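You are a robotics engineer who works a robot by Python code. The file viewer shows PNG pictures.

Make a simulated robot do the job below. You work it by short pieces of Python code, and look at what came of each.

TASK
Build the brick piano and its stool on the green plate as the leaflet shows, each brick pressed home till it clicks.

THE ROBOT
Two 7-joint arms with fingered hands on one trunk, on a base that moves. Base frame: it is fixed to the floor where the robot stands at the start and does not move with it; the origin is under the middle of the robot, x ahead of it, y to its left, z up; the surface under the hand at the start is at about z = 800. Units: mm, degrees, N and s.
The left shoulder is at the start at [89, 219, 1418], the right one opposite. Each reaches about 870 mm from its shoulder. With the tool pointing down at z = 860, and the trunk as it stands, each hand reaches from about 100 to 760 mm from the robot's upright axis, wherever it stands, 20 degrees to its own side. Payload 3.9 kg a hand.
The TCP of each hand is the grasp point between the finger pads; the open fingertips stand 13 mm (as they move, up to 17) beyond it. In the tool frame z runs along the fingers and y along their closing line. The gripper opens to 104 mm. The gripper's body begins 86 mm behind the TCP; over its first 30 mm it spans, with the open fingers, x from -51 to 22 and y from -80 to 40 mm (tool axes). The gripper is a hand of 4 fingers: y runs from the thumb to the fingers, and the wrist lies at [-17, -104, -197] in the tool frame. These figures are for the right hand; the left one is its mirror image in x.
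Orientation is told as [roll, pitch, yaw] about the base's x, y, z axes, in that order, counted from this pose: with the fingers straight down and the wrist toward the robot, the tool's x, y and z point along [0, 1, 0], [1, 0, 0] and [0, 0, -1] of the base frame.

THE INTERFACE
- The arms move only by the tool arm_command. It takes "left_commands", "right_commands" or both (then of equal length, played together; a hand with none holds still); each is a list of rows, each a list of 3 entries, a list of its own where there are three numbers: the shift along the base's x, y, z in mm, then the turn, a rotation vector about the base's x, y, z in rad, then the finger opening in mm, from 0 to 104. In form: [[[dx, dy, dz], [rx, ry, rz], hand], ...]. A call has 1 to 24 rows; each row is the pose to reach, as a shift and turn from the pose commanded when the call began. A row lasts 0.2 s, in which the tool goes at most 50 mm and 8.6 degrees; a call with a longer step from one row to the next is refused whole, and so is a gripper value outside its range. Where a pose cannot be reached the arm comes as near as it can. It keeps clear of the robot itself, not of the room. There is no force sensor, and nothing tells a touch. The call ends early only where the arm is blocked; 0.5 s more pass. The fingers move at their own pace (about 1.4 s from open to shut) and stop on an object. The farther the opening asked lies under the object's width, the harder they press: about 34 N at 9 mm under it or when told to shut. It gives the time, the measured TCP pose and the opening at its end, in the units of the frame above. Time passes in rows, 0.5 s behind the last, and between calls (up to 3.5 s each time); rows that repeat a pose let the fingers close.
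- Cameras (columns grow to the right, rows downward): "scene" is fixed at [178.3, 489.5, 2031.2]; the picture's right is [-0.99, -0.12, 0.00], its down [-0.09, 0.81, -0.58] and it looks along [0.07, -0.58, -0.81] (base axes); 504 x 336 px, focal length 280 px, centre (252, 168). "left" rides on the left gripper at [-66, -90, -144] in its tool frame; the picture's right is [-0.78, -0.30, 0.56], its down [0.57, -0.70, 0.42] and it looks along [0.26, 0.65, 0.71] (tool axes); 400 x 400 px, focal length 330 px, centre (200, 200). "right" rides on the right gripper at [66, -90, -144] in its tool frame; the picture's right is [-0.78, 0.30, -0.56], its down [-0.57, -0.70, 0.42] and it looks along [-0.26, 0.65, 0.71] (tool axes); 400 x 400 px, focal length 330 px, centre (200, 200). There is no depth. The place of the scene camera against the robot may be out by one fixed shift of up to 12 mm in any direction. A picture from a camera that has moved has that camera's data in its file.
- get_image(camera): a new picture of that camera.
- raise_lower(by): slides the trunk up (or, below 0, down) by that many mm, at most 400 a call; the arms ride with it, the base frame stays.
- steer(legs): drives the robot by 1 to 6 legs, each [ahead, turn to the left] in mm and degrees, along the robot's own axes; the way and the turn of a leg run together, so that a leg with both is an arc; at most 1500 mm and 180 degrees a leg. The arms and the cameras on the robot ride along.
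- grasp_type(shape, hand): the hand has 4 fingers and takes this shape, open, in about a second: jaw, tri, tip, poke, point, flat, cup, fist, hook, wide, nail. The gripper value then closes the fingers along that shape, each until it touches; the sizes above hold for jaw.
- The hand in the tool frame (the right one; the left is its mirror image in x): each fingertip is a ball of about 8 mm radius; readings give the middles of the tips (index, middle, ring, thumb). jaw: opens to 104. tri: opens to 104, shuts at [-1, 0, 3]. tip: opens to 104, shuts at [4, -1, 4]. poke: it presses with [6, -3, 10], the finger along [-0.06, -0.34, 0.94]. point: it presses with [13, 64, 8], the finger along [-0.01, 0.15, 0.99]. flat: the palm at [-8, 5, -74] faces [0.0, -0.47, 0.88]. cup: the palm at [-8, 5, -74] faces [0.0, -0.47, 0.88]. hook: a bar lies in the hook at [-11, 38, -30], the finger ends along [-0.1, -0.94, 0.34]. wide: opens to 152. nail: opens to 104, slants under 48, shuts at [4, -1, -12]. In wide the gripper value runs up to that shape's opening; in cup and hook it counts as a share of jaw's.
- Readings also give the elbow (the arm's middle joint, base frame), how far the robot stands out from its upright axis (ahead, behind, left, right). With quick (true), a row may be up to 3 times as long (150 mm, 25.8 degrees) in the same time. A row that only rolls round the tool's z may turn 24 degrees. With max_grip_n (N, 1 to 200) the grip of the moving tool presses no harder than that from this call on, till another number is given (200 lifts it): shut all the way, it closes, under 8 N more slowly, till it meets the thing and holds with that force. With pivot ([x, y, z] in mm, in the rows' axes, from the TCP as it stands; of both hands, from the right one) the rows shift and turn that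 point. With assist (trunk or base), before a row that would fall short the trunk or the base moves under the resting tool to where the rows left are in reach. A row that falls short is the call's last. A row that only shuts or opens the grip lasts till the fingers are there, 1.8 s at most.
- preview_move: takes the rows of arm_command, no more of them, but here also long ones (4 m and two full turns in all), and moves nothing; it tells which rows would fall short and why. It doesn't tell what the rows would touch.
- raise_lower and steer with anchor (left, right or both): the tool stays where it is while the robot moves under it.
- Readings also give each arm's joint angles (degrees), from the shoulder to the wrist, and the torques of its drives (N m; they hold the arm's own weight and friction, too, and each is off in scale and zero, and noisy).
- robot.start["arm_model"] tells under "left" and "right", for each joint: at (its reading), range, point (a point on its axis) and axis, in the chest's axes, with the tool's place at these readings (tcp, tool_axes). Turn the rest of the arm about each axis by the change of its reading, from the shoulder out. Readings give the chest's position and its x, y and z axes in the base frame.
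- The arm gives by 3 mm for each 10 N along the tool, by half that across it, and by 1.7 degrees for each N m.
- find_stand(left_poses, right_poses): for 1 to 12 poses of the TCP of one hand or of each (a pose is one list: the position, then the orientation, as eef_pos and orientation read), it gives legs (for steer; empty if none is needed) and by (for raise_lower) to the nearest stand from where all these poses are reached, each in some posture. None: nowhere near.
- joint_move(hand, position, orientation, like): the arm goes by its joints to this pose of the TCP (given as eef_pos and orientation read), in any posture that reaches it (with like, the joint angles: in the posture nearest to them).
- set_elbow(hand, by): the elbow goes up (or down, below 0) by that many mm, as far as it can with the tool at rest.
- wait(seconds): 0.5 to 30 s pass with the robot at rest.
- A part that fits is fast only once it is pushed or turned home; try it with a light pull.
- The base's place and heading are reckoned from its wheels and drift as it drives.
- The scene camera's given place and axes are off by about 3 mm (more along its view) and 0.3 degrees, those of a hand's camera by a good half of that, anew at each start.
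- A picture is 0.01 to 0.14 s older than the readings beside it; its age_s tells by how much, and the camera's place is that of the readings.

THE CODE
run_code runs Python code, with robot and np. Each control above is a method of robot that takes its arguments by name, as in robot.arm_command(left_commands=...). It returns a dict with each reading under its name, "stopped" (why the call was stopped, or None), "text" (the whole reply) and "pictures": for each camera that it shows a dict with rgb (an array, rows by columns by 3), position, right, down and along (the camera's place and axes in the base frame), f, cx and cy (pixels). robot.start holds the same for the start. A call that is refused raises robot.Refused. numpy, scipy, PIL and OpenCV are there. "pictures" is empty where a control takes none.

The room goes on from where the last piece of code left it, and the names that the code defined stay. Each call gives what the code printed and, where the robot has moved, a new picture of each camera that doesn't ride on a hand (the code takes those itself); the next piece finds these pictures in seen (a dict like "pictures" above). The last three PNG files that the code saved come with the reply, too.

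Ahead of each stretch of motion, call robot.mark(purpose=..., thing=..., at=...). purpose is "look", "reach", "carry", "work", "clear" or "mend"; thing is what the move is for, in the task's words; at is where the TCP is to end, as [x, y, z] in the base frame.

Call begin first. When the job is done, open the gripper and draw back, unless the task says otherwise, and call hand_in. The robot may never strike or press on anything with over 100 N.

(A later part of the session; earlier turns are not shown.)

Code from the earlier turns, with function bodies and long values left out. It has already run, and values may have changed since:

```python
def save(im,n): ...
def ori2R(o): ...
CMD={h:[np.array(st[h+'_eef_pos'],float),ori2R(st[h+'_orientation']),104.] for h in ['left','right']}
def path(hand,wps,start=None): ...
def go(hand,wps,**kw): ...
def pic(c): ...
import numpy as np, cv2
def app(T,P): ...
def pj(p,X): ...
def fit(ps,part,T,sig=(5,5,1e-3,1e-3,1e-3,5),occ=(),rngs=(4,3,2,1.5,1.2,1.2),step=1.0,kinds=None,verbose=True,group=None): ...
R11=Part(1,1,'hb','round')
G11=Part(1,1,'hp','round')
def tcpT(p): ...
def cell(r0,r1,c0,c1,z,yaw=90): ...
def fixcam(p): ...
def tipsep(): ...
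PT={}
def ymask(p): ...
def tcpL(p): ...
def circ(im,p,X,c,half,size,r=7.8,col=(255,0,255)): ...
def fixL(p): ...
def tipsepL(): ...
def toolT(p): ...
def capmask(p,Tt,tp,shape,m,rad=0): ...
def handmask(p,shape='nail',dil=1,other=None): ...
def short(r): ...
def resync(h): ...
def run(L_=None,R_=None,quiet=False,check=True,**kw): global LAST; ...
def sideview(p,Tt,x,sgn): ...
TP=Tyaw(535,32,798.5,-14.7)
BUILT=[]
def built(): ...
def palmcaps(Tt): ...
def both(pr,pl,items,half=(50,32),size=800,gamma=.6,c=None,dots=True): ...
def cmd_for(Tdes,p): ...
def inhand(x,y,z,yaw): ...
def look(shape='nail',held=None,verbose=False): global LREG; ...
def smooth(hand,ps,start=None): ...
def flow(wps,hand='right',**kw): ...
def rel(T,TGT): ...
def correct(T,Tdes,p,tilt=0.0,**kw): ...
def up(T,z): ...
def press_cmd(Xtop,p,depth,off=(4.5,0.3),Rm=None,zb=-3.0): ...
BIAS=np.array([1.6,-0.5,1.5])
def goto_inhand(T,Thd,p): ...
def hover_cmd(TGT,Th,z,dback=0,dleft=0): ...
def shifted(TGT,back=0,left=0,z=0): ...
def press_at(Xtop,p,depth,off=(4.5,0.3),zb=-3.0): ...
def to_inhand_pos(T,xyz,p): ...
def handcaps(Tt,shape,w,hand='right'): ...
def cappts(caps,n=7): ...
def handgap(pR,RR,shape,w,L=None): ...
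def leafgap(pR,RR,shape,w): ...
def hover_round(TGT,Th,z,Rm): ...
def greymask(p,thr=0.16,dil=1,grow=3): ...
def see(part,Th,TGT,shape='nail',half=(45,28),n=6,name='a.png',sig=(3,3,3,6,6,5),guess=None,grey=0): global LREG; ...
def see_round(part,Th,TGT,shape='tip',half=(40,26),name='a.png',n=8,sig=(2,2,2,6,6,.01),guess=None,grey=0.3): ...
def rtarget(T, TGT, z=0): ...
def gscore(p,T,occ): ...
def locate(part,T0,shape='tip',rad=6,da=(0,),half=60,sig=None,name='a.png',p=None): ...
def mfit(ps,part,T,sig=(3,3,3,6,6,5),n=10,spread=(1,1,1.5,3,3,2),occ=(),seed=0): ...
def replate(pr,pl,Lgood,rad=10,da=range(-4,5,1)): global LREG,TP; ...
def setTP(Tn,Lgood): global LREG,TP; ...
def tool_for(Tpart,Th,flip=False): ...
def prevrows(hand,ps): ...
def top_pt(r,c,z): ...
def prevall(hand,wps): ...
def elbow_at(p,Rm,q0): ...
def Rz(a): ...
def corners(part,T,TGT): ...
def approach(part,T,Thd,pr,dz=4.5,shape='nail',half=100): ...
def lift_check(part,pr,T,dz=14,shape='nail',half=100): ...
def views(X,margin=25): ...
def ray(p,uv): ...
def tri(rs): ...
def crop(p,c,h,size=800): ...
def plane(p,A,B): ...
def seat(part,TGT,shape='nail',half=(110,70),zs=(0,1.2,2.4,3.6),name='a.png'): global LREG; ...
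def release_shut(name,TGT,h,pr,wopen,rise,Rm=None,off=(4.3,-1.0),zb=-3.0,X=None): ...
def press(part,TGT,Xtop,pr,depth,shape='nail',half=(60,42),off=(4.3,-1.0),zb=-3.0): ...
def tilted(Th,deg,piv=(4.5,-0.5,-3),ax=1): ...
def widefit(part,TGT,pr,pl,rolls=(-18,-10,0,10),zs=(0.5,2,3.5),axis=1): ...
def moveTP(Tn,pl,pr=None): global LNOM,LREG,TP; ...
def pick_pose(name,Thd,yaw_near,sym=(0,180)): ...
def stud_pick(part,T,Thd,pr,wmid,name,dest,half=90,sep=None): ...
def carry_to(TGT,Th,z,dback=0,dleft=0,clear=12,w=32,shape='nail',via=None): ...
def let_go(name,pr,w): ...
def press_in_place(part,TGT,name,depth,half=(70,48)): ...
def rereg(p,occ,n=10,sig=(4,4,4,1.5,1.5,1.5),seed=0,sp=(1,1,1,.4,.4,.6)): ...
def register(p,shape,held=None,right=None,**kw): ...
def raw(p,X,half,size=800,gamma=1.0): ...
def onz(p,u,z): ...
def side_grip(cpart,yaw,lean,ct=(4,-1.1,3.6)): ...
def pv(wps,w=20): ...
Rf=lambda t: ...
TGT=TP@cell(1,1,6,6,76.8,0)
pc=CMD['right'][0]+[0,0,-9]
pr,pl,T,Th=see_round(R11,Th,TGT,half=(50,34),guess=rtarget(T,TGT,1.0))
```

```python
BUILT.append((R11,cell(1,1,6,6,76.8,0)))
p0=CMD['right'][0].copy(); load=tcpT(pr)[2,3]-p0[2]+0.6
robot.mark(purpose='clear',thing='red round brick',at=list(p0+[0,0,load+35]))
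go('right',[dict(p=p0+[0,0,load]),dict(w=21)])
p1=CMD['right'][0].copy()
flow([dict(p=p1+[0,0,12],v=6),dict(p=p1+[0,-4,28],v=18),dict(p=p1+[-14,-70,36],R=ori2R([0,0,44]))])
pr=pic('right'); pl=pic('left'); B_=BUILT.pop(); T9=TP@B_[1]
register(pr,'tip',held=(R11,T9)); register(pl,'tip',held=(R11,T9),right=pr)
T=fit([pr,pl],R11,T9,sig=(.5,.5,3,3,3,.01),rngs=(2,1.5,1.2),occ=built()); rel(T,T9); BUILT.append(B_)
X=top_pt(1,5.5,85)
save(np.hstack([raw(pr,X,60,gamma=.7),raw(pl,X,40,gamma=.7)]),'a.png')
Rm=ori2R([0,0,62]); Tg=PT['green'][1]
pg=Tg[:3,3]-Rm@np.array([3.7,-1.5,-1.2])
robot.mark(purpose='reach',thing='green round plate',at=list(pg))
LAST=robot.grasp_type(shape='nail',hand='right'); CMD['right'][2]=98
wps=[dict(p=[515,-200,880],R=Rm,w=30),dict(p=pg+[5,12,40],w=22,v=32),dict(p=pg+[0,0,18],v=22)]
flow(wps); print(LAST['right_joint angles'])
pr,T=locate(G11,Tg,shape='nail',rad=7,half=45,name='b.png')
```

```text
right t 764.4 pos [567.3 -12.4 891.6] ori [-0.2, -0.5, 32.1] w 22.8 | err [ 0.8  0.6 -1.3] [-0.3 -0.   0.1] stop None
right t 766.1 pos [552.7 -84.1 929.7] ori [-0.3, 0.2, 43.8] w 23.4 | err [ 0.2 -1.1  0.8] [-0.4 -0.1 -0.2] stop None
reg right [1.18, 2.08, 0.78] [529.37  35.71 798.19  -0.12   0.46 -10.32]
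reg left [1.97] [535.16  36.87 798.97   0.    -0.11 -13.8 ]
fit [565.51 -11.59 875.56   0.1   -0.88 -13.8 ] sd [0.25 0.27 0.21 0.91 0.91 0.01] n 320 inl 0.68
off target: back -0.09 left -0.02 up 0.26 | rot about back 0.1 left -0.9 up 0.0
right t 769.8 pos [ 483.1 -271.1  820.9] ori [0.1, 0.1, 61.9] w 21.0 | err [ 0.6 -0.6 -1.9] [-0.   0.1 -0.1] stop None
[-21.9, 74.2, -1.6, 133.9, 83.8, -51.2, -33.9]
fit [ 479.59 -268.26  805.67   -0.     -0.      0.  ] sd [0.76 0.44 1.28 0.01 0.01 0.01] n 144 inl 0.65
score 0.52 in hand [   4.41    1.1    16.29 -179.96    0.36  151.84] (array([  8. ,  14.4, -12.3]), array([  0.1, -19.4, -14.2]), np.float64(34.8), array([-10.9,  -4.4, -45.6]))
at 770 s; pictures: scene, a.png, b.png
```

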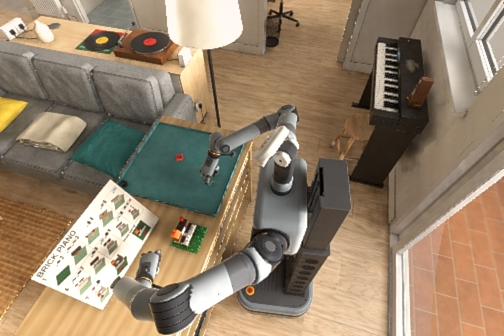

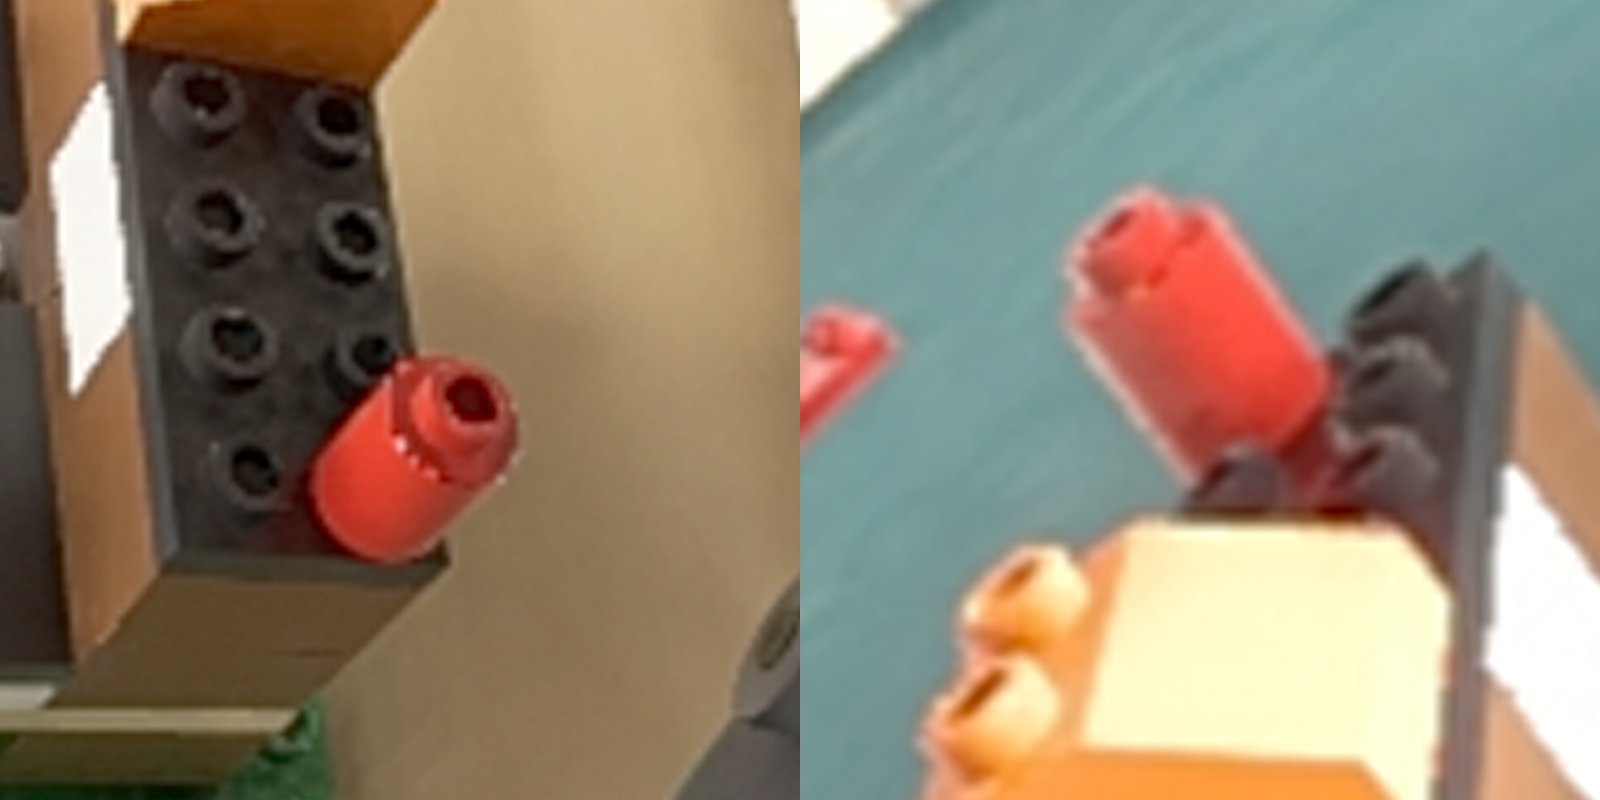

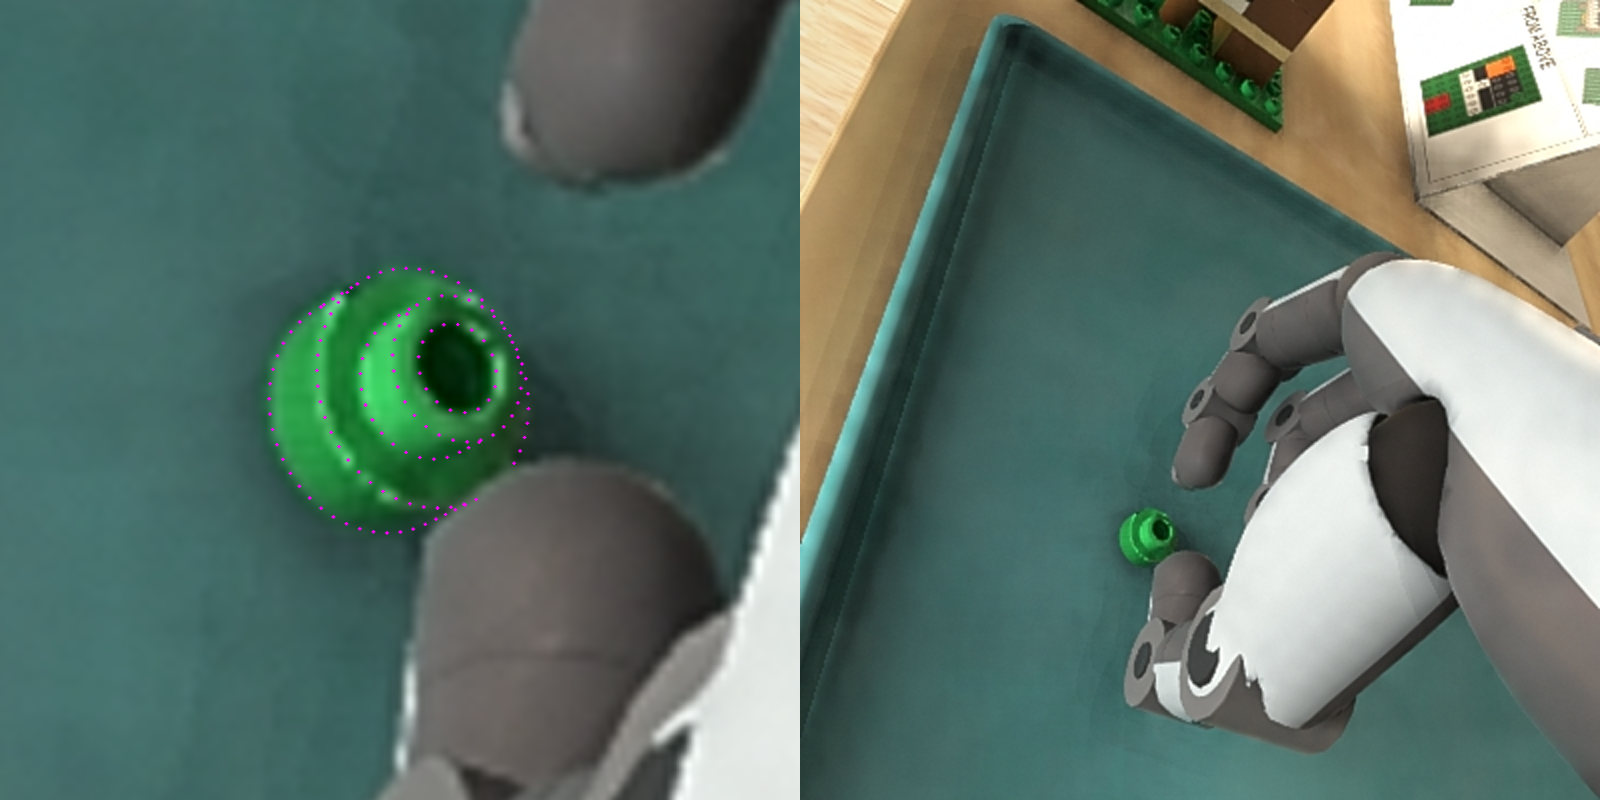

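```python
pc=to_inhand_pos(T,[3.8,-1.8,-1.2],pr)
go('right',[dict(p=pc+[0,0,10]),dict(p=pc+[0,0,4.5])])
pr,T=locate(G11,T,shape='nail',rad=3,half=40,sig=(5,5,.7,.01,.01,.01))
```

```text
right t 772.8 pos [ 483.5 -267.   809.1] ori [0.1, 0.2, 61.9] w 21.8 | err [ 0.2  0.7 -0.7] [-0.1  0.2 -0.1] stop None
fit [ 478.88 -268.93  805.61   -0.      0.      0.  ] sd [0.47 0.29 0.68 0.01 0.01 0.01] n 120 inl 0.65
score 0.49 in hand [   3.2    -2.97    2.22 -179.83    0.26  151.96] (array([  9.6,  18.4, -11.5]), array([  0.8, -19.8, -13.4]), np.float64(39.2), array([-11.2,  -2.9, -46.3]))
at 773 s; pictures: scene, a.png
```

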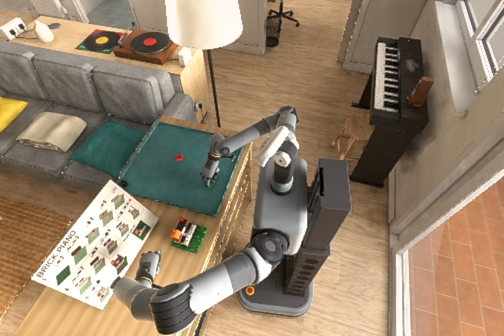

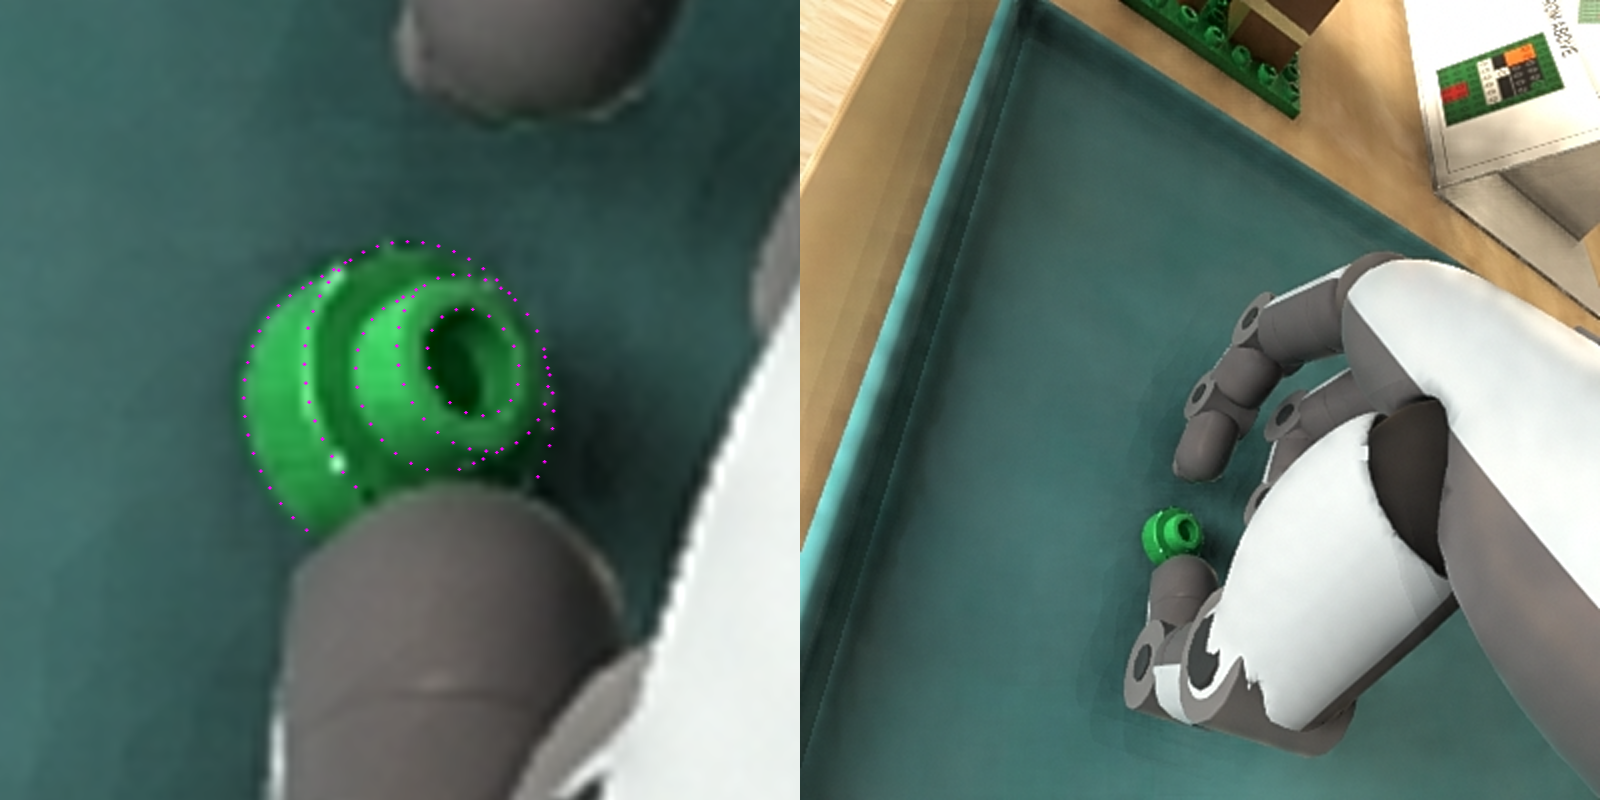

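```python
pc=to_inhand_pos(T,[3.8,-1.6,-1.4],pr)
go('right',[dict(p=pc,w=18.5),dict(w=0),dict(n=4)],max_grip_n=8)
pr,T=locate(G11,T,shape='nail',rad=3,half=40,sig=(3,3,.7,4,4,.01))
```

```text
right t 777.2 pos [ 482.5 -269.1  806.8] ori [0.1, 0.0, 62.0] w 9.1 | err [-0.6  0.1  0.6] [ 0.   0.1 -0. ] stop None
fit [ 479.48 -269.98  805.48   -0.01    0.45    0.  ] sd [0.54 0.43 0.67 2.43 2.16 0.01] n 99 inl 0.64
score 0.54 in hand [   3.77   -2.22   -0.42 -179.92   -0.17  151.86] (array([  7.6,  10.6, -13. ]), array([ -0.4, -15.4, -13.2]), np.float64(27.2), array([-10.9,  -3.1, -54.4]))
at 777 s; pictures: scene, a.png
```

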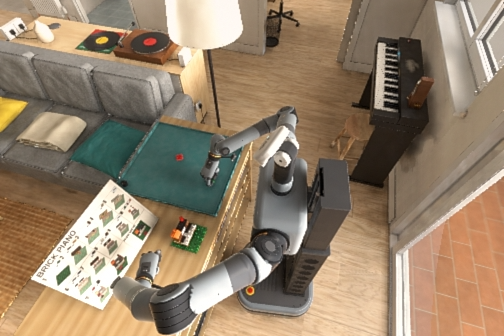

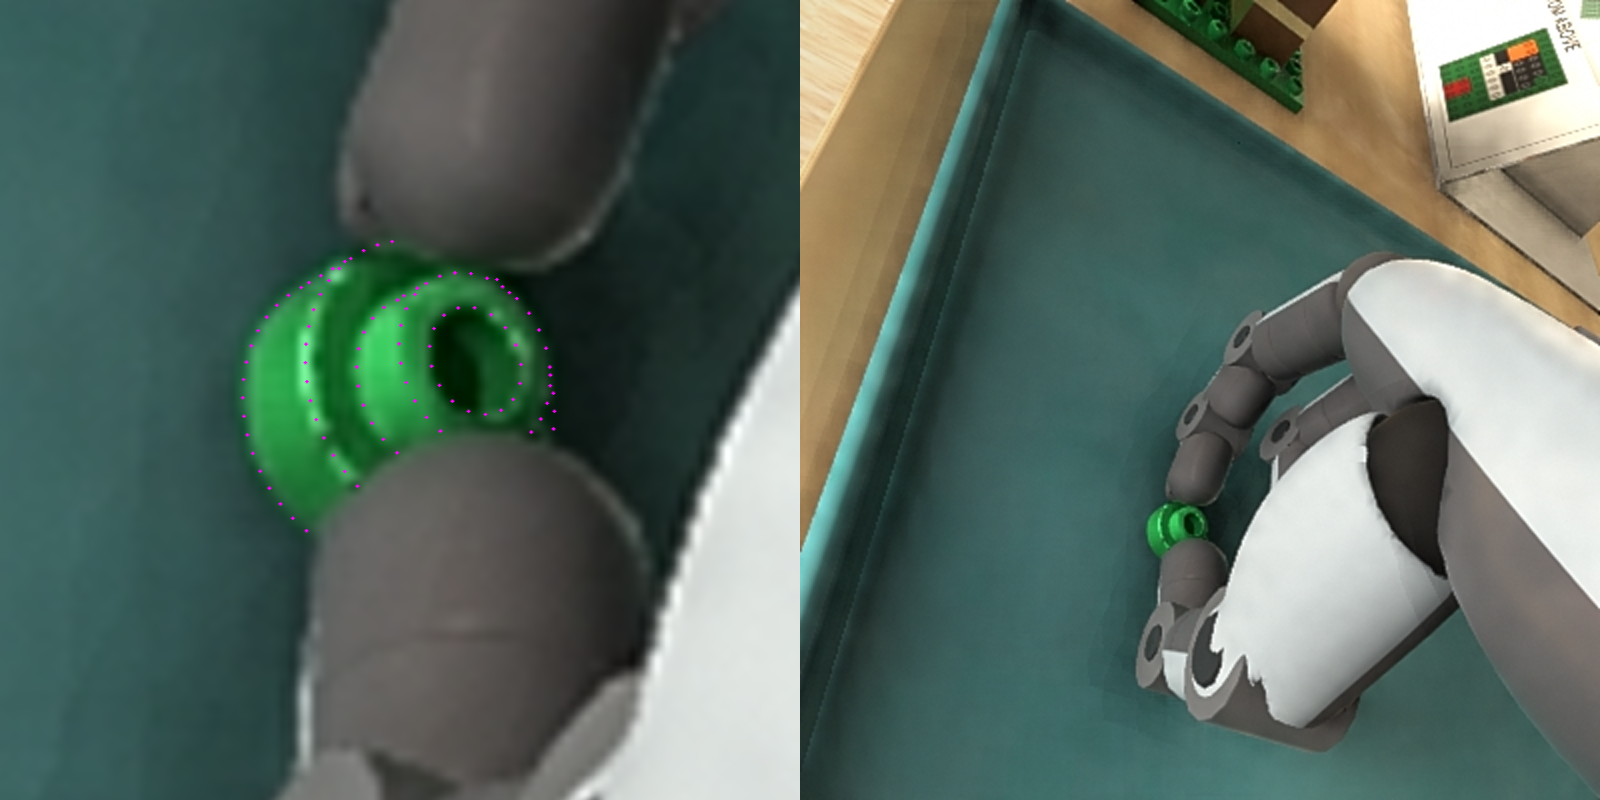

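```python
TGT=TP@cell(1,1,6,6,96.0,0)
robot.mark(purpose='carry',thing='green round plate',at=list(TGT[:3,3]+[0,0,3]))
Th=np.linalg.inv(tcpT(pr))@T
go('right',[dict(p=CMD['right'][0]+[0,0,12],v=6)])
pr=pic('right'); fixcam(pr)
pr,T=locate(G11,tcpT(pr)@Th,shape='nail',rad=3,half=40,sig=(1.5,1.5,1,8,8,.01),p=pr); Th=np.linalg.inv(tcpT(pr))@T
```

```text
right t 778.4 pos [ 483.1 -270.4  818.5] ori [0.0, 0.1, 62.0] w 8.9 | err [-0.  -1.2  0.3] [-0.1  0.  -0. ] stop None
fit [ 477.84 -270.63  817.56    0.71    1.29   -0.01] sd [0.62 0.46 0.85 2.43 2.17 0.01] n 101 inl 0.70
score 0.61 in hand [   3.83   -2.35   -0.31 -179.07   -1.07  151.84] (array([  7.6,  10.6, -13. ]), array([ -0.4, -15.4, -13.2]), np.float64(27.2), array([-10.9,  -1.8, -56.5]))
at 778 s; pictures: scene, a.png
```

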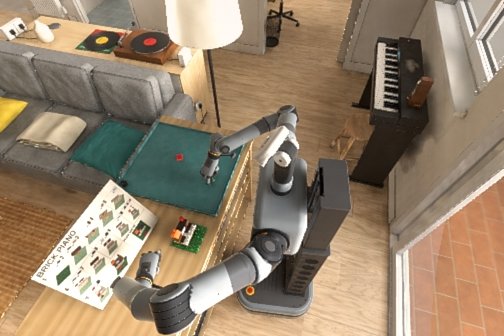

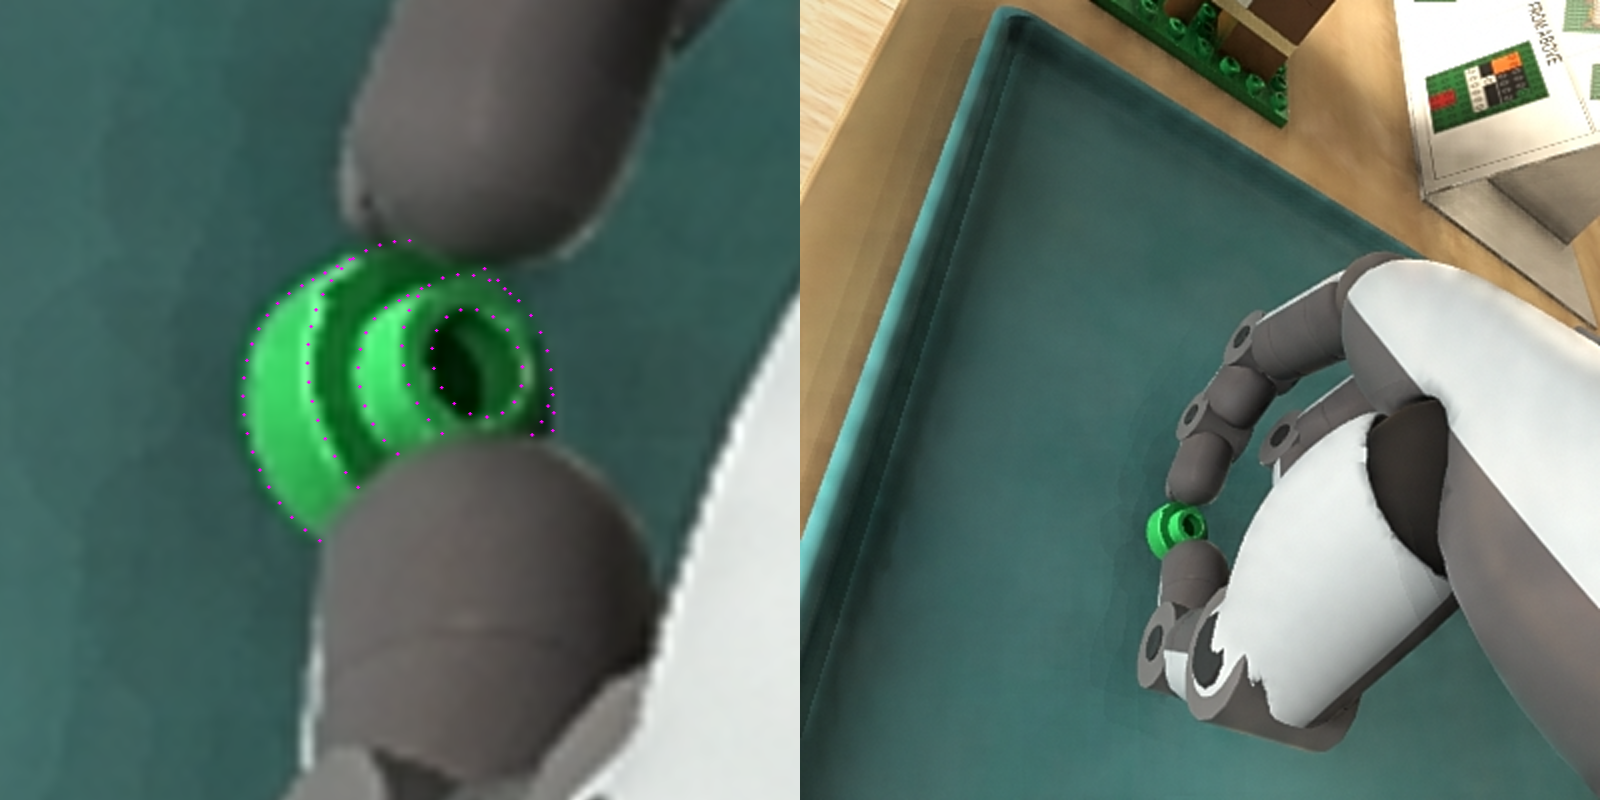

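```python
Rm=ori2R([0,0,22])
B2=np.array([-3.5,0.5,1.0])
ph=hover_round(TGT,Th,12,Rm)-BIAS+B2; p0=CMD['right'][0].copy()
u=ph-p0; u[2]=0; u/=np.linalg.norm(u)
wps=[dict(p=p0+[12,12,20],v=20),dict(p=[535,-170,895],R=ori2R([0,0,44]),v=34),dict(p=[*(ph-u*60)[:2],ph[2]+13],R=Rm,v=34),dict(p=ph+[0,0,8]-u*8,v=28),dict(p=ph)]
ps=path('right',wps)
g=min(handgap(p,R_,'nail',10)[0] for p,R_,_ in ps); lg=min(leafgap(p,R_,'nail',10) for p,R_,_ in ps)
print(g,lg,len(ps),ph); assert g>14 and lg>40
flow(wps); print(tipsep(),LAST['right_joint angles'])
pr,pl,T,Th=see_round(G11,Th,TGT,shape='nail',half=(45,30),sig=(2,2,2,5,5,.01))
```

```text
117.7 131.2 13 [565.71253056 -13.75611742 907.19341215]
right t 783.7 pos [566.4 -14.4 909.3] ori [-0.2, 0.3, 22.4] w 8.8 | err [ 0.7 -0.6  2.1] [-0.3  0.2  0.4] stop None
(array([  7.6,  10.6, -13. ]), array([ -0.4, -15.4, -13.2]), np.float64(27.2), array([-10.9,  -1.8, -56.5])) [31.6, 37.3, -51.6, 131.5, 21.7, -88.4, 51.7]
score 1.09 fit [564.44 -11.49 907.38   1.8   -0.17 -43.03] sd [0.32 0.3  0.29 2.03 2.29 0.01] n 161 inl 0.71
in hand [   3.45   -1.75    1.09 -178.02   -0.28  151.86] cmd-act [-1.5  0.4 -1.3]
off target: back -1.15 left -0.18 up 12.88 | rot about back 1.7 left -0.6 up -29.2
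at 786 s; pictures: scene, a.png
```

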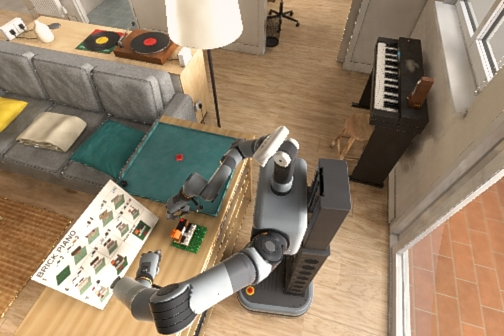

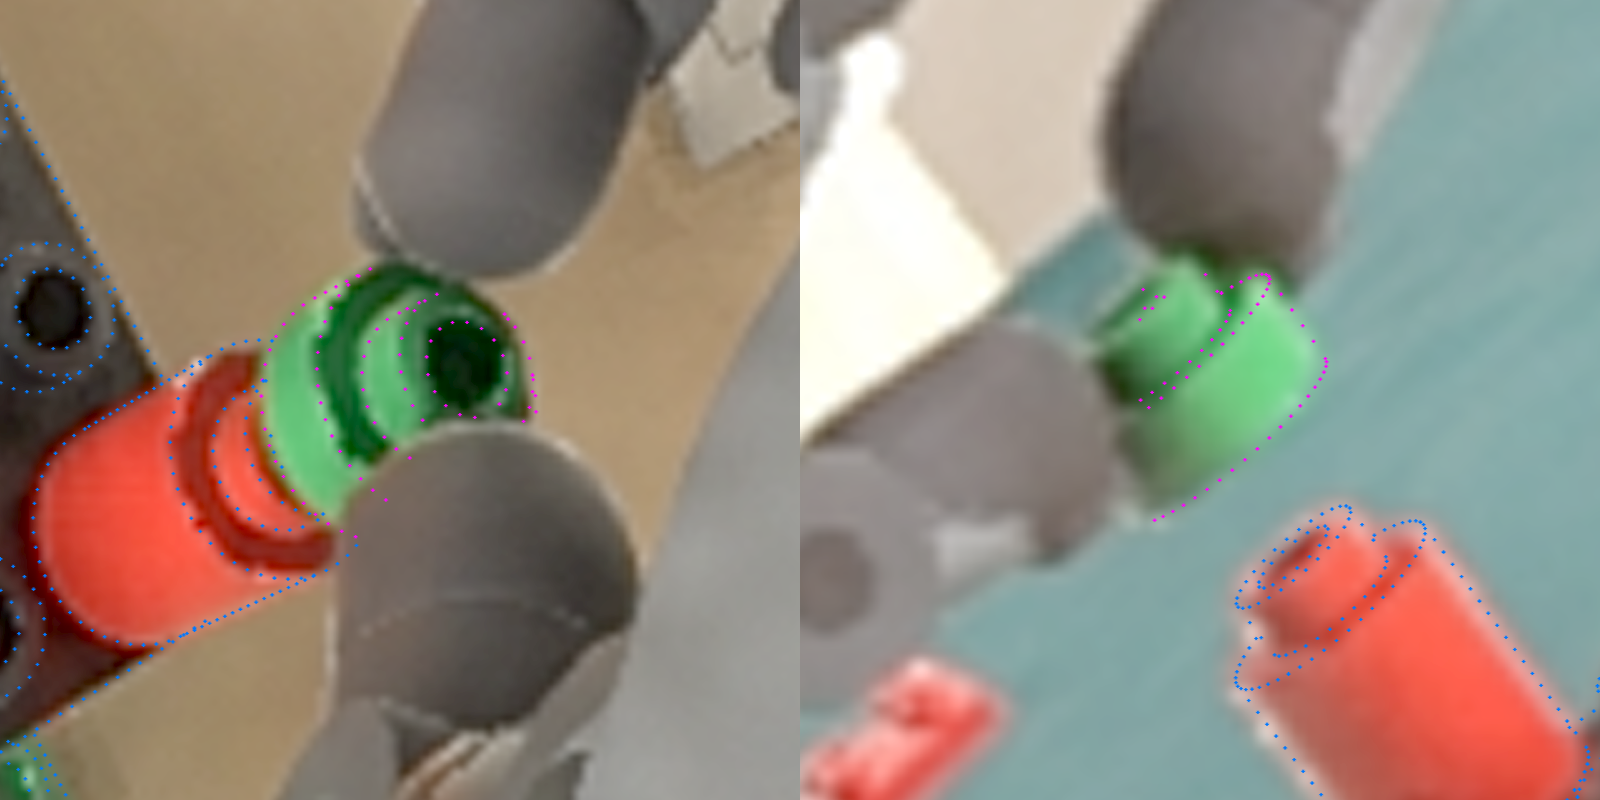

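```python
go('right',[correct(T,rtarget(T,TGT,5.8),pr,tilt=0.0,n=2)])
pr,pl,T,Th=see_round(G11,Th,TGT,shape='nail',half=(45,30),sig=(2,2,2,4,4,.01))
```

```text
right t 788.7 pos [565.4 -12.8 900.6] ori [-0.2, 0.2, 21.9] w 8.7 | err [-1.5  1.1  0.5] [-0.3  0.1 -0.1] stop None
score 1.09 fit [565.1  -11.52 898.74  -1.31   1.17 -43.57] sd [0.37 0.28 0.34 1.99 2.16 0.01] n 156 inl 0.77
in hand [  3.6   -2.05   1.19 178.9   -1.65 151.86] cmd-act [-1.3  0.4  0.2]
off target: back -0.50 left -0.06 up 4.24 | rot about back -1.0 left 1.5 up -29.8
at 791 s; pictures: scene, a.png
```

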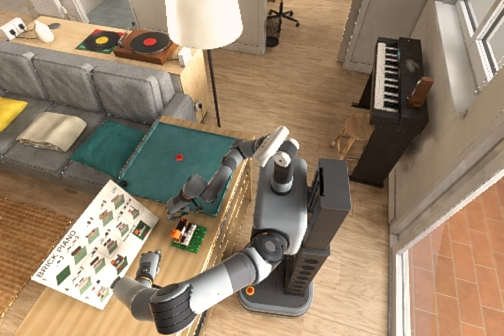

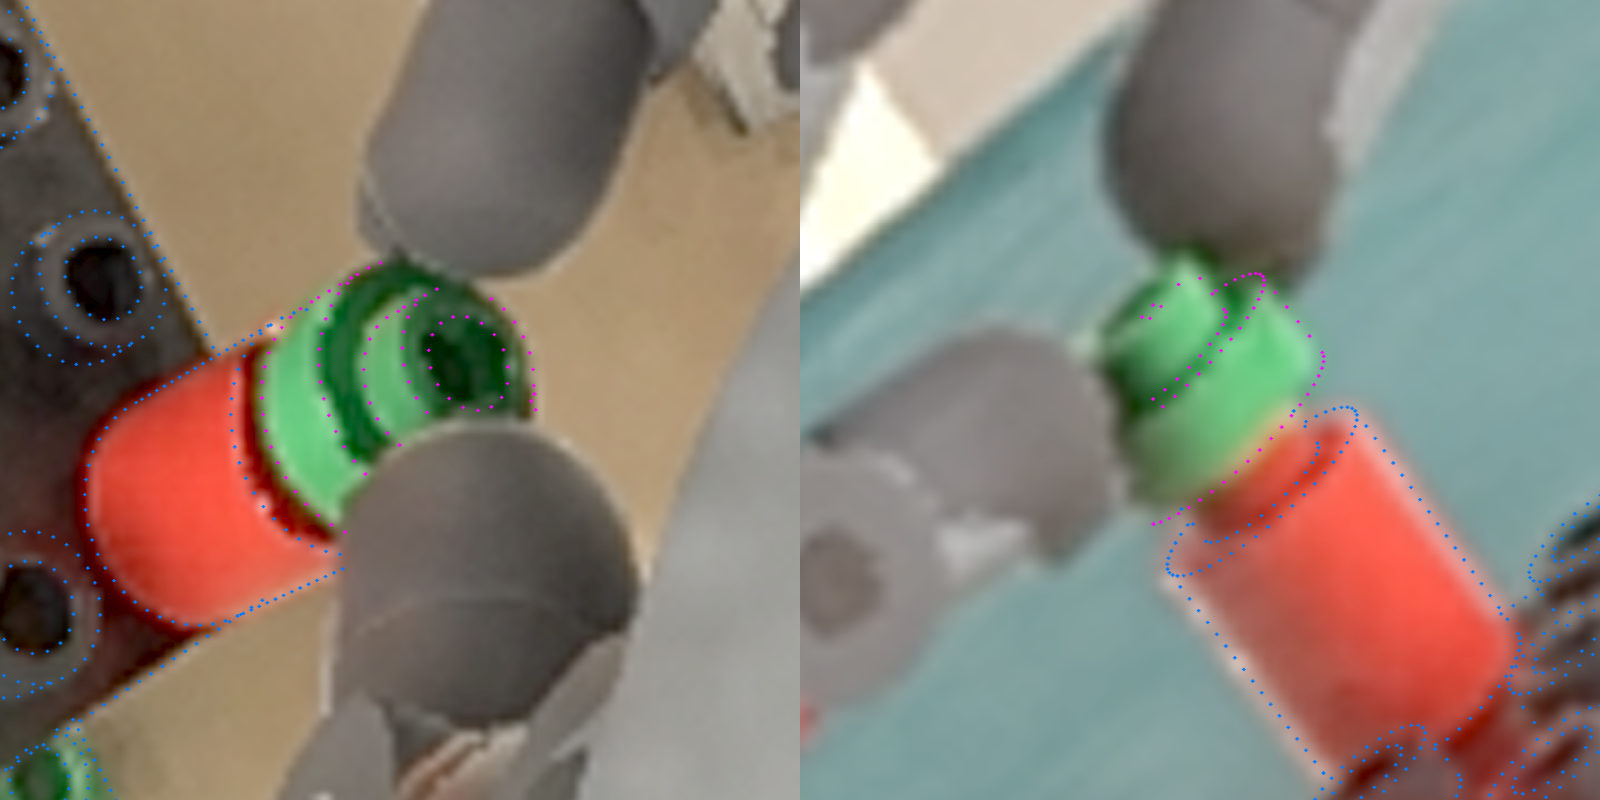

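```python
p0=CMD['right'][0].copy()
go('right',[dict(p=p0+TP[:3,:3]@[0.6,0,0.1]),dict(p=p0+TP[:3,:3]@[0.6,0,-1.8])])
pr,pl,T,Th=see_round(G11,Th,TGT,shape='nail',half=(45,30),sig=(2,2,2,4,4,.01))
```

```text
right t 793.6 pos [567.2 -14.  899. ] ori [-0.2, 0.2, 21.9] w 9.2 | err [-0.3 -0.   0.7] [-0.3  0.1 -0.1] stop None
score 1.10 fit [565.72 -12.04 897.21  -2.46   3.09 -43.64] sd [0.4  0.28 0.38 2.12 2.2  0.01] n 145 inl 0.77
in hand [  3.6   -1.99   1.08 177.66  -3.53 151.9 ] cmd-act [-1.3  0.8 -0. ]
off target: back 0.22 left -0.41 up 2.71 | rot about back -1.6 left 3.7 up -29.8
at 796 s; pictures: scene, a.png
```

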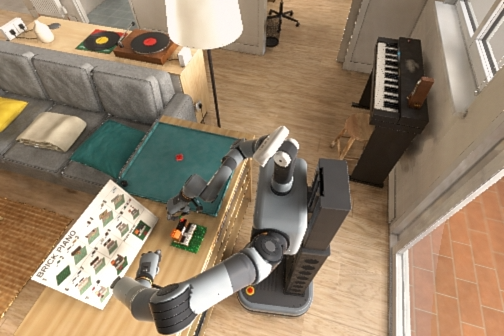

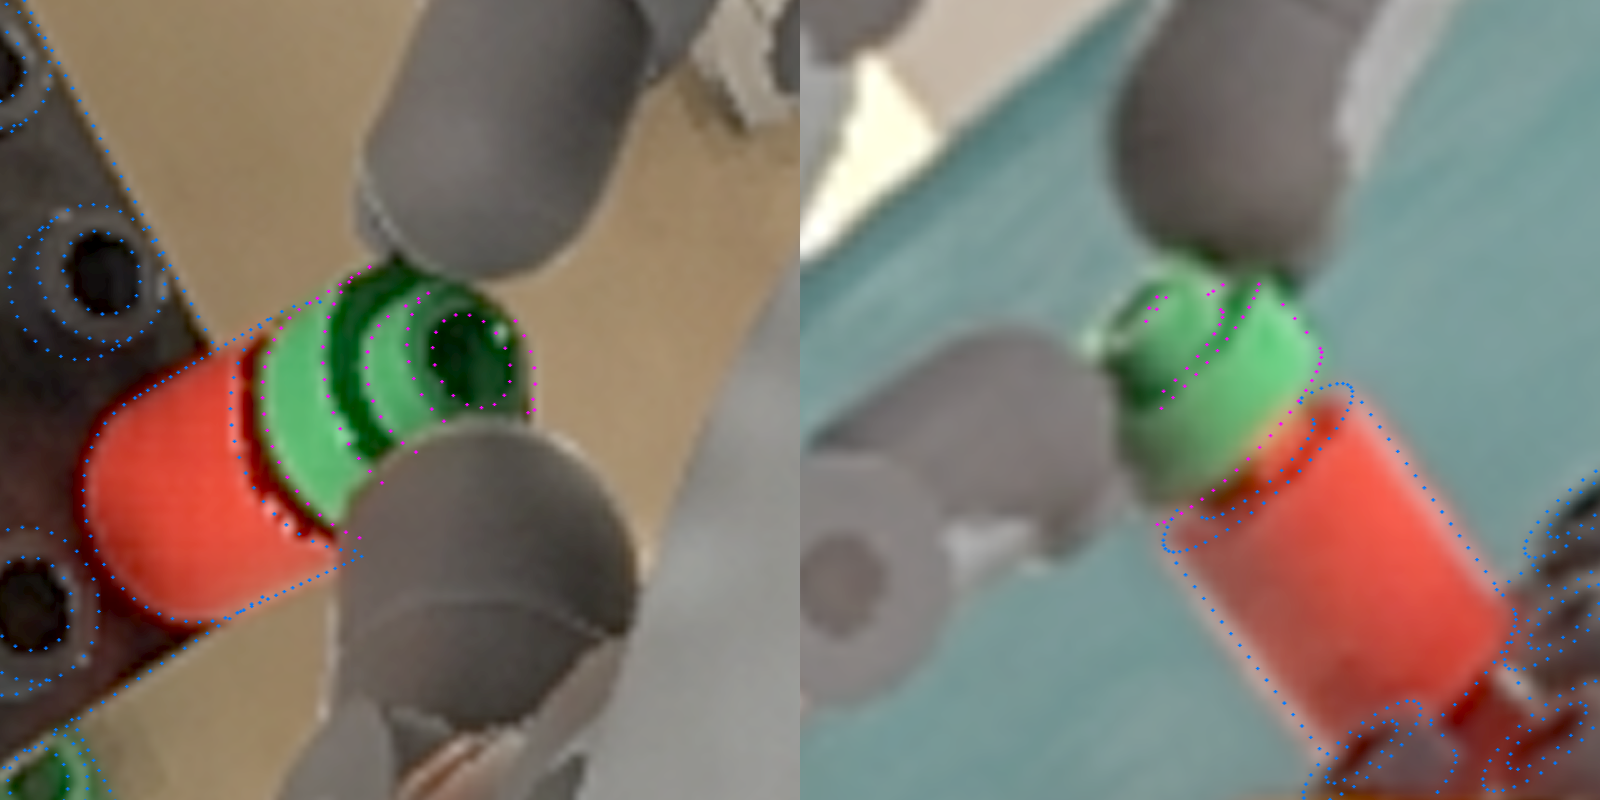

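```python
pc=CMD['right'][0]+[0,0,-9]
robot.mark(purpose='work',thing='green round plate',at=list(pc))
go('right',[dict(p=pc,v=3)])
pr,pl,T,Th=see_round(G11,Th,TGT,shape='nail',half=(45,30),sig=(1.5,1.5,2,4,4,.01),guess=rtarget(T,TGT,0.8)); print(tipsep())
X=app(TGT,[0,0,0])
save(np.hstack([raw(pr,X,40,gamma=.8),raw(pl,X,26,gamma=.9)]),'b.png')
```

```text
right t 796.8 pos [567.5 -13.3 894.8] ori [-0.2, -0.1, 21.9] w 10.5 | err [0.  0.7 5.5] [-0.1 -0.2 -0.1] stop None
score 1.11 fit [565.6  -12.02 894.09  -0.54   1.1  -43.64] sd [0.41 0.34 0.42 2.33 2.38 0.01] n 130 inl 0.81
in hand [  3.76  -2.44   0.24 179.31  -1.65 151.85] cmd-act [-1.6  0.8 -5.1]
off target: back 0.10 left -0.42 up -0.41 | rot about back -0.2 left 1.2 up -29.8
(array([  7.6,  10.6, -13. ]), array([ -0.1, -15.1, -14. ]), np.float64(26.8), array([-10.9,  -1.8, -56.5]))
at 799 s; pictures: scene, a.png, b.png
```

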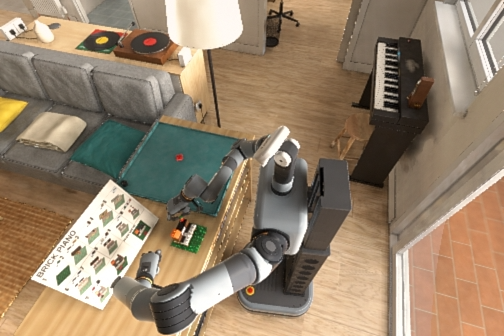

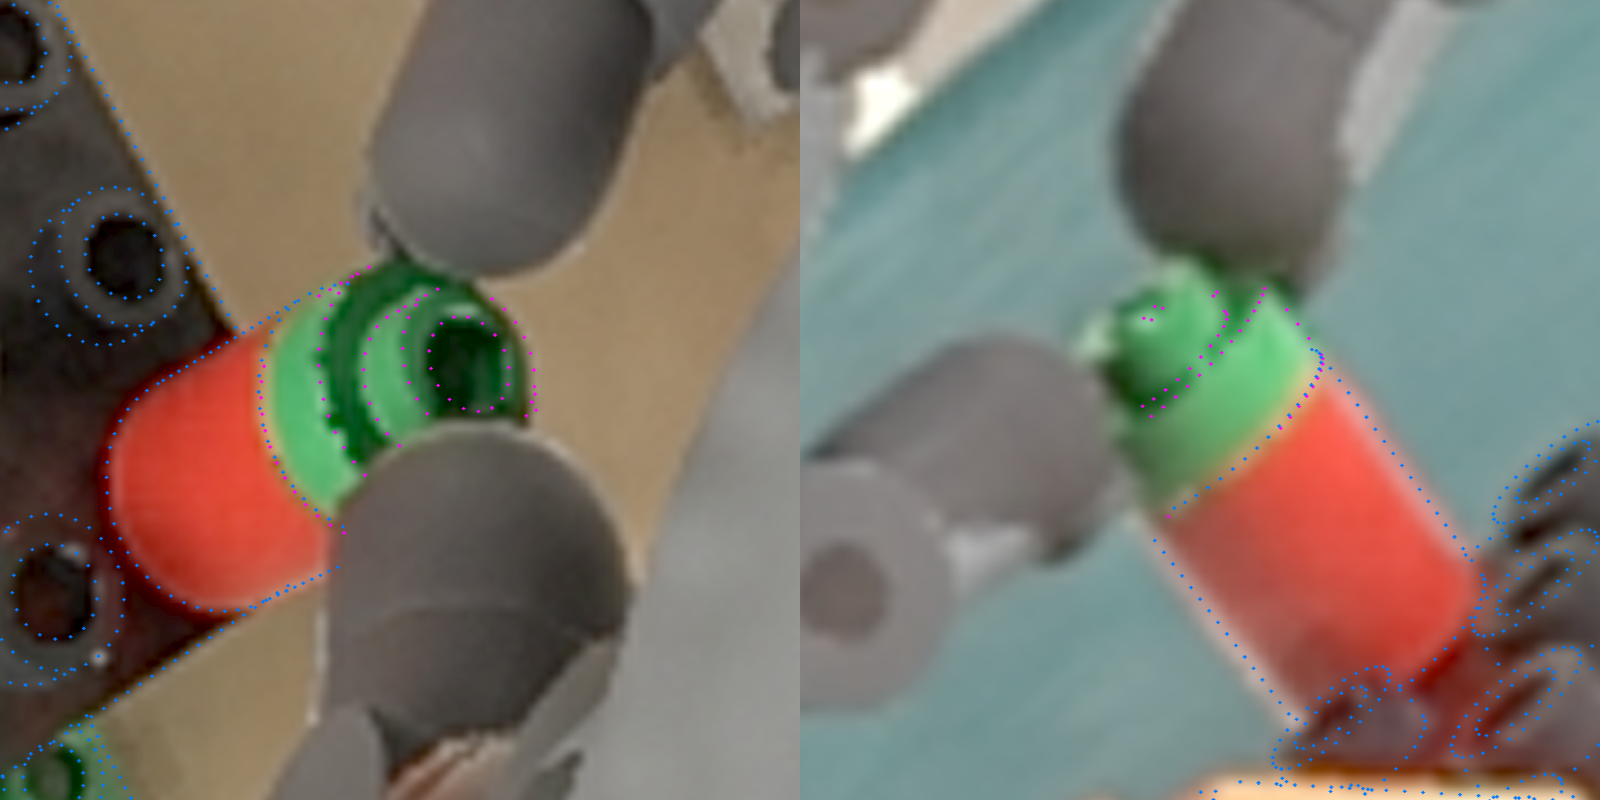

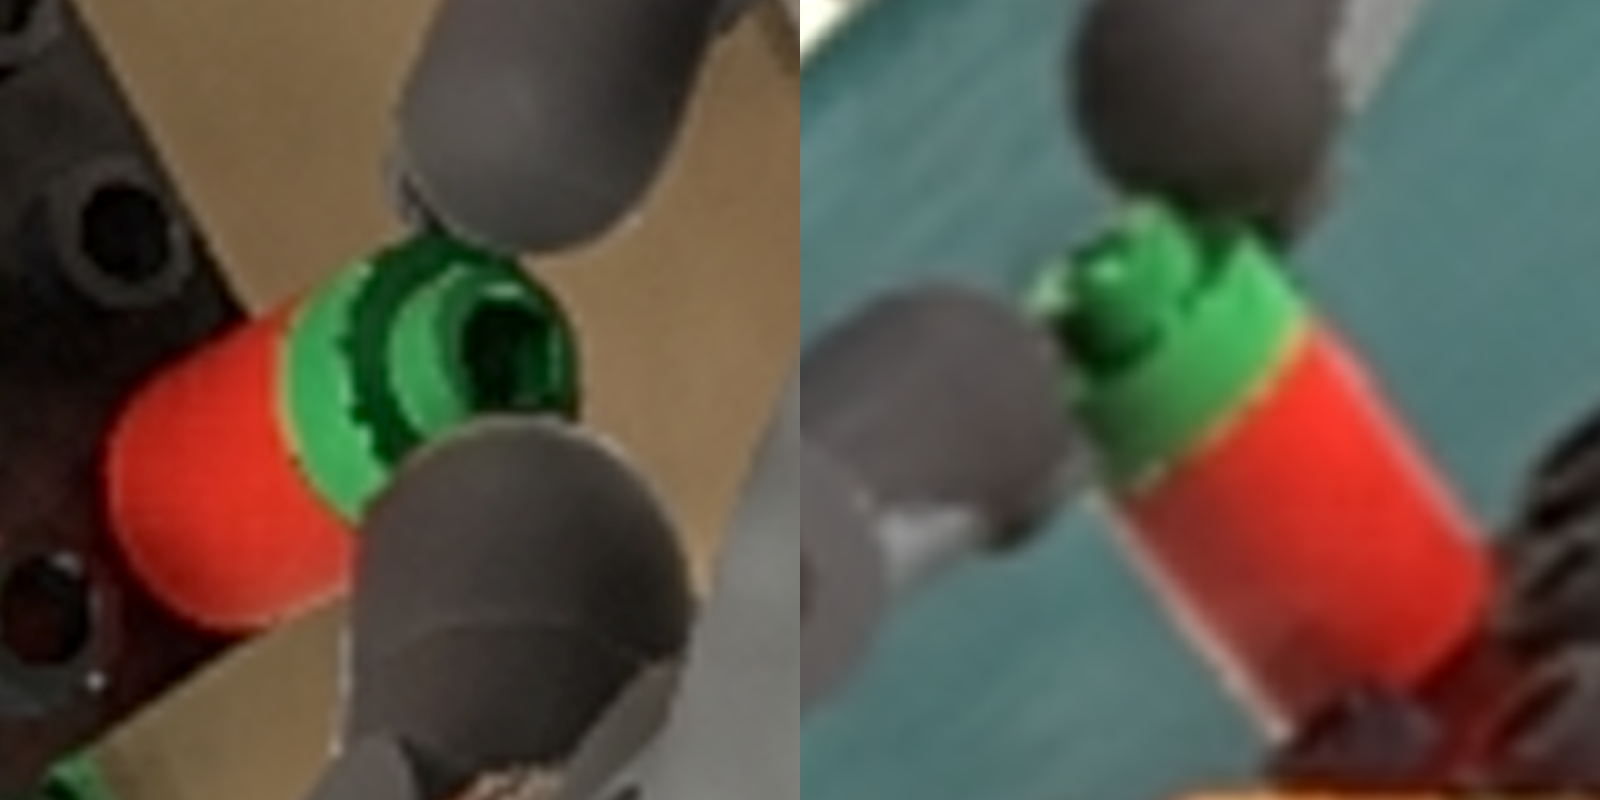

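```python
BUILT.append((G11,cell(1,1,6,6,96.0,0)))
prG=pr
print(LAST['text'][:1800])
am=robot.start['arm_model']
for h in ('left','right'):
    try: print(h,[j['range'] for j in am[h]['joints']])
    except Exception as e: print(h,str(am[h])[:900])
print(pj(pl,top_pt(6.5,3.5,6.4)),pj(pl,top_pt(7.5,2.5,6.4)),pj(pl,top_pt(7.5,4.5,36)))
ps_=pic('scene'); save(cv2.resize(ps_['rgb'][110:336,150:380],(1150,1130),interpolation=cv2.INTER_CUBIC),'a.png')
```

```text
time: 796.8
left_eef_pos: [608.9, 180.5, 882.9]
left_orientation: [2.4, -20.8, -77.3]
left_width: 0.0
left_shape: nail
left_fingertips: [[-7.3, 2.0, -12.5], [10.9, -4.2, -51.8], [30.0, -5.2, -59.9], [0.2, -5.1, -13.6]]
left_joint angles: [111.6, 66.5, -144.3, 96.0, -147.0, -42.6, -127.7]
left_joint torques: [14.24, 2.53, 4.51, -3.03, 0.33, -0.61, -0.05]
left_elbow: [384.3, 400.4, 1306.2]
right_eef_pos: [567.5, -13.3, 894.8]
right_orientation: [-0.2, -0.1, 21.9]
right_width: 10.5
right_shape: nail
right_fingertips: [[7.6, 10.6, -13.0], [-10.9, -1.8, -56.5], [-29.9, -5.3, -64.3], [-0.1, -15.1, -14.0]]
right_joint angles: [30.3, 37.4, -52.7, 130.1, 19.7, -86.0, 51.8]
right_joint torques: [5.43, 2.25, 2.8, 3.13, -0.01, -0.04, -0.19]
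right_elbow: [333.2, -364.6, 972.2]
right joints allow a turn about the tool's z of: [40.0, -240.0]
trunk travel left (down, up): [-622.0, 318.0]
robot x, y, heading: [97.9, 0.6, 0.1]
stands out: [578.0, 235.0, 473.0, 438.0]
chest position: [96.8, 0.5, 1169.1]
chest axes: [[1.0, -0.0015, 0.0008], [0.0015, 1.0, 0.0001], [-0.0008, -0.0001, 1.0]]
left {'at': [66.65, 56.54, -68.45, 113.88, -133.96, 75.25, -104.11], 'range': [[-66.0, 170.0], [-23.0, 147.0], [-147.0, 147.0], [2.0, 144.0], [-164.0, 164.0], [-115.0, 115.0], [-172.0, 172.0]], 'point': [[69.8, 153.7, 0.1], [88.6, 219.5, 11.9], [150.2, 279.9, 2.8], [314.4, 399.5, -21.9], [379.2, 307.5, -32.8], [410.5, 75.1, -82.9], [443.6, 75.1, -126.9]], 'axis': [[0.0, -0.9554, -0.2954], [0.3962, -0.2712, 0.8772], [-0.7099, -0.6964, 0.1053], [-0.1546, 0.0082, -0.9879], [-0.3409, 0.9381, 0.0612], [0.7748, 0.2435, 0.5834], [-0.6017, 0.0007, 0.7987]], 'slides': [False, False, False, False, False, False, False], 'tcp': [514.9, 58.2, -279.5], 'tool_axes': [[0.0006, 1.0, -0.0004], [1.0, -0.0006, -0.0002], [-0.0002, -0.0004, -1.0]]}
right {'at': [-26.48, 110.29, -27.05, 114.44, -14.43, -9.73, 117.02], 'range': [[-66.0, 170.0], [-23.0, 147.0], [-147.0, 147.0], [2.0, 144.0], [-164.0, 164.0], [-115.0, 115.0], [-172.0, 172.0]], 'point': [[69.8, -153.4, 0.1], [60.6, -222.3, 2.2], [62.7, -303.8, 31.8], [85.3, -501.7, 78.3], [151.3, -514.0, -12.7], [318.3, -451.0, -172.9], [351.4, -450.9, -216.8]], 'axis': [[0.0, -0.9553, 0.2956], [-0.8952, 0.1318, 0.4258], [0.0241, -0.9396, 0.3415], [0.8035, 0.2215, 0.5526], [0.5316, 0.1511, -0.8334], [0.7114, 0.4545, 0.5361], [0.6016, 0.0005, -0.7988]], 'slides': [False, False, False, False, False, False, False], 'tcp': [422.7, -434.1, -369.5], 'tool_axes': [[-0.0005, 1.0, 0.0002], [1.0, 0.0005, -0.0002], [-0.0002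, 0.0002, -1.0]]}
[403.20902224 118.44302522] [431.9044258  119.37691998] [406.90294432  67.18921113]
at 801 s; pictures: a.png
```

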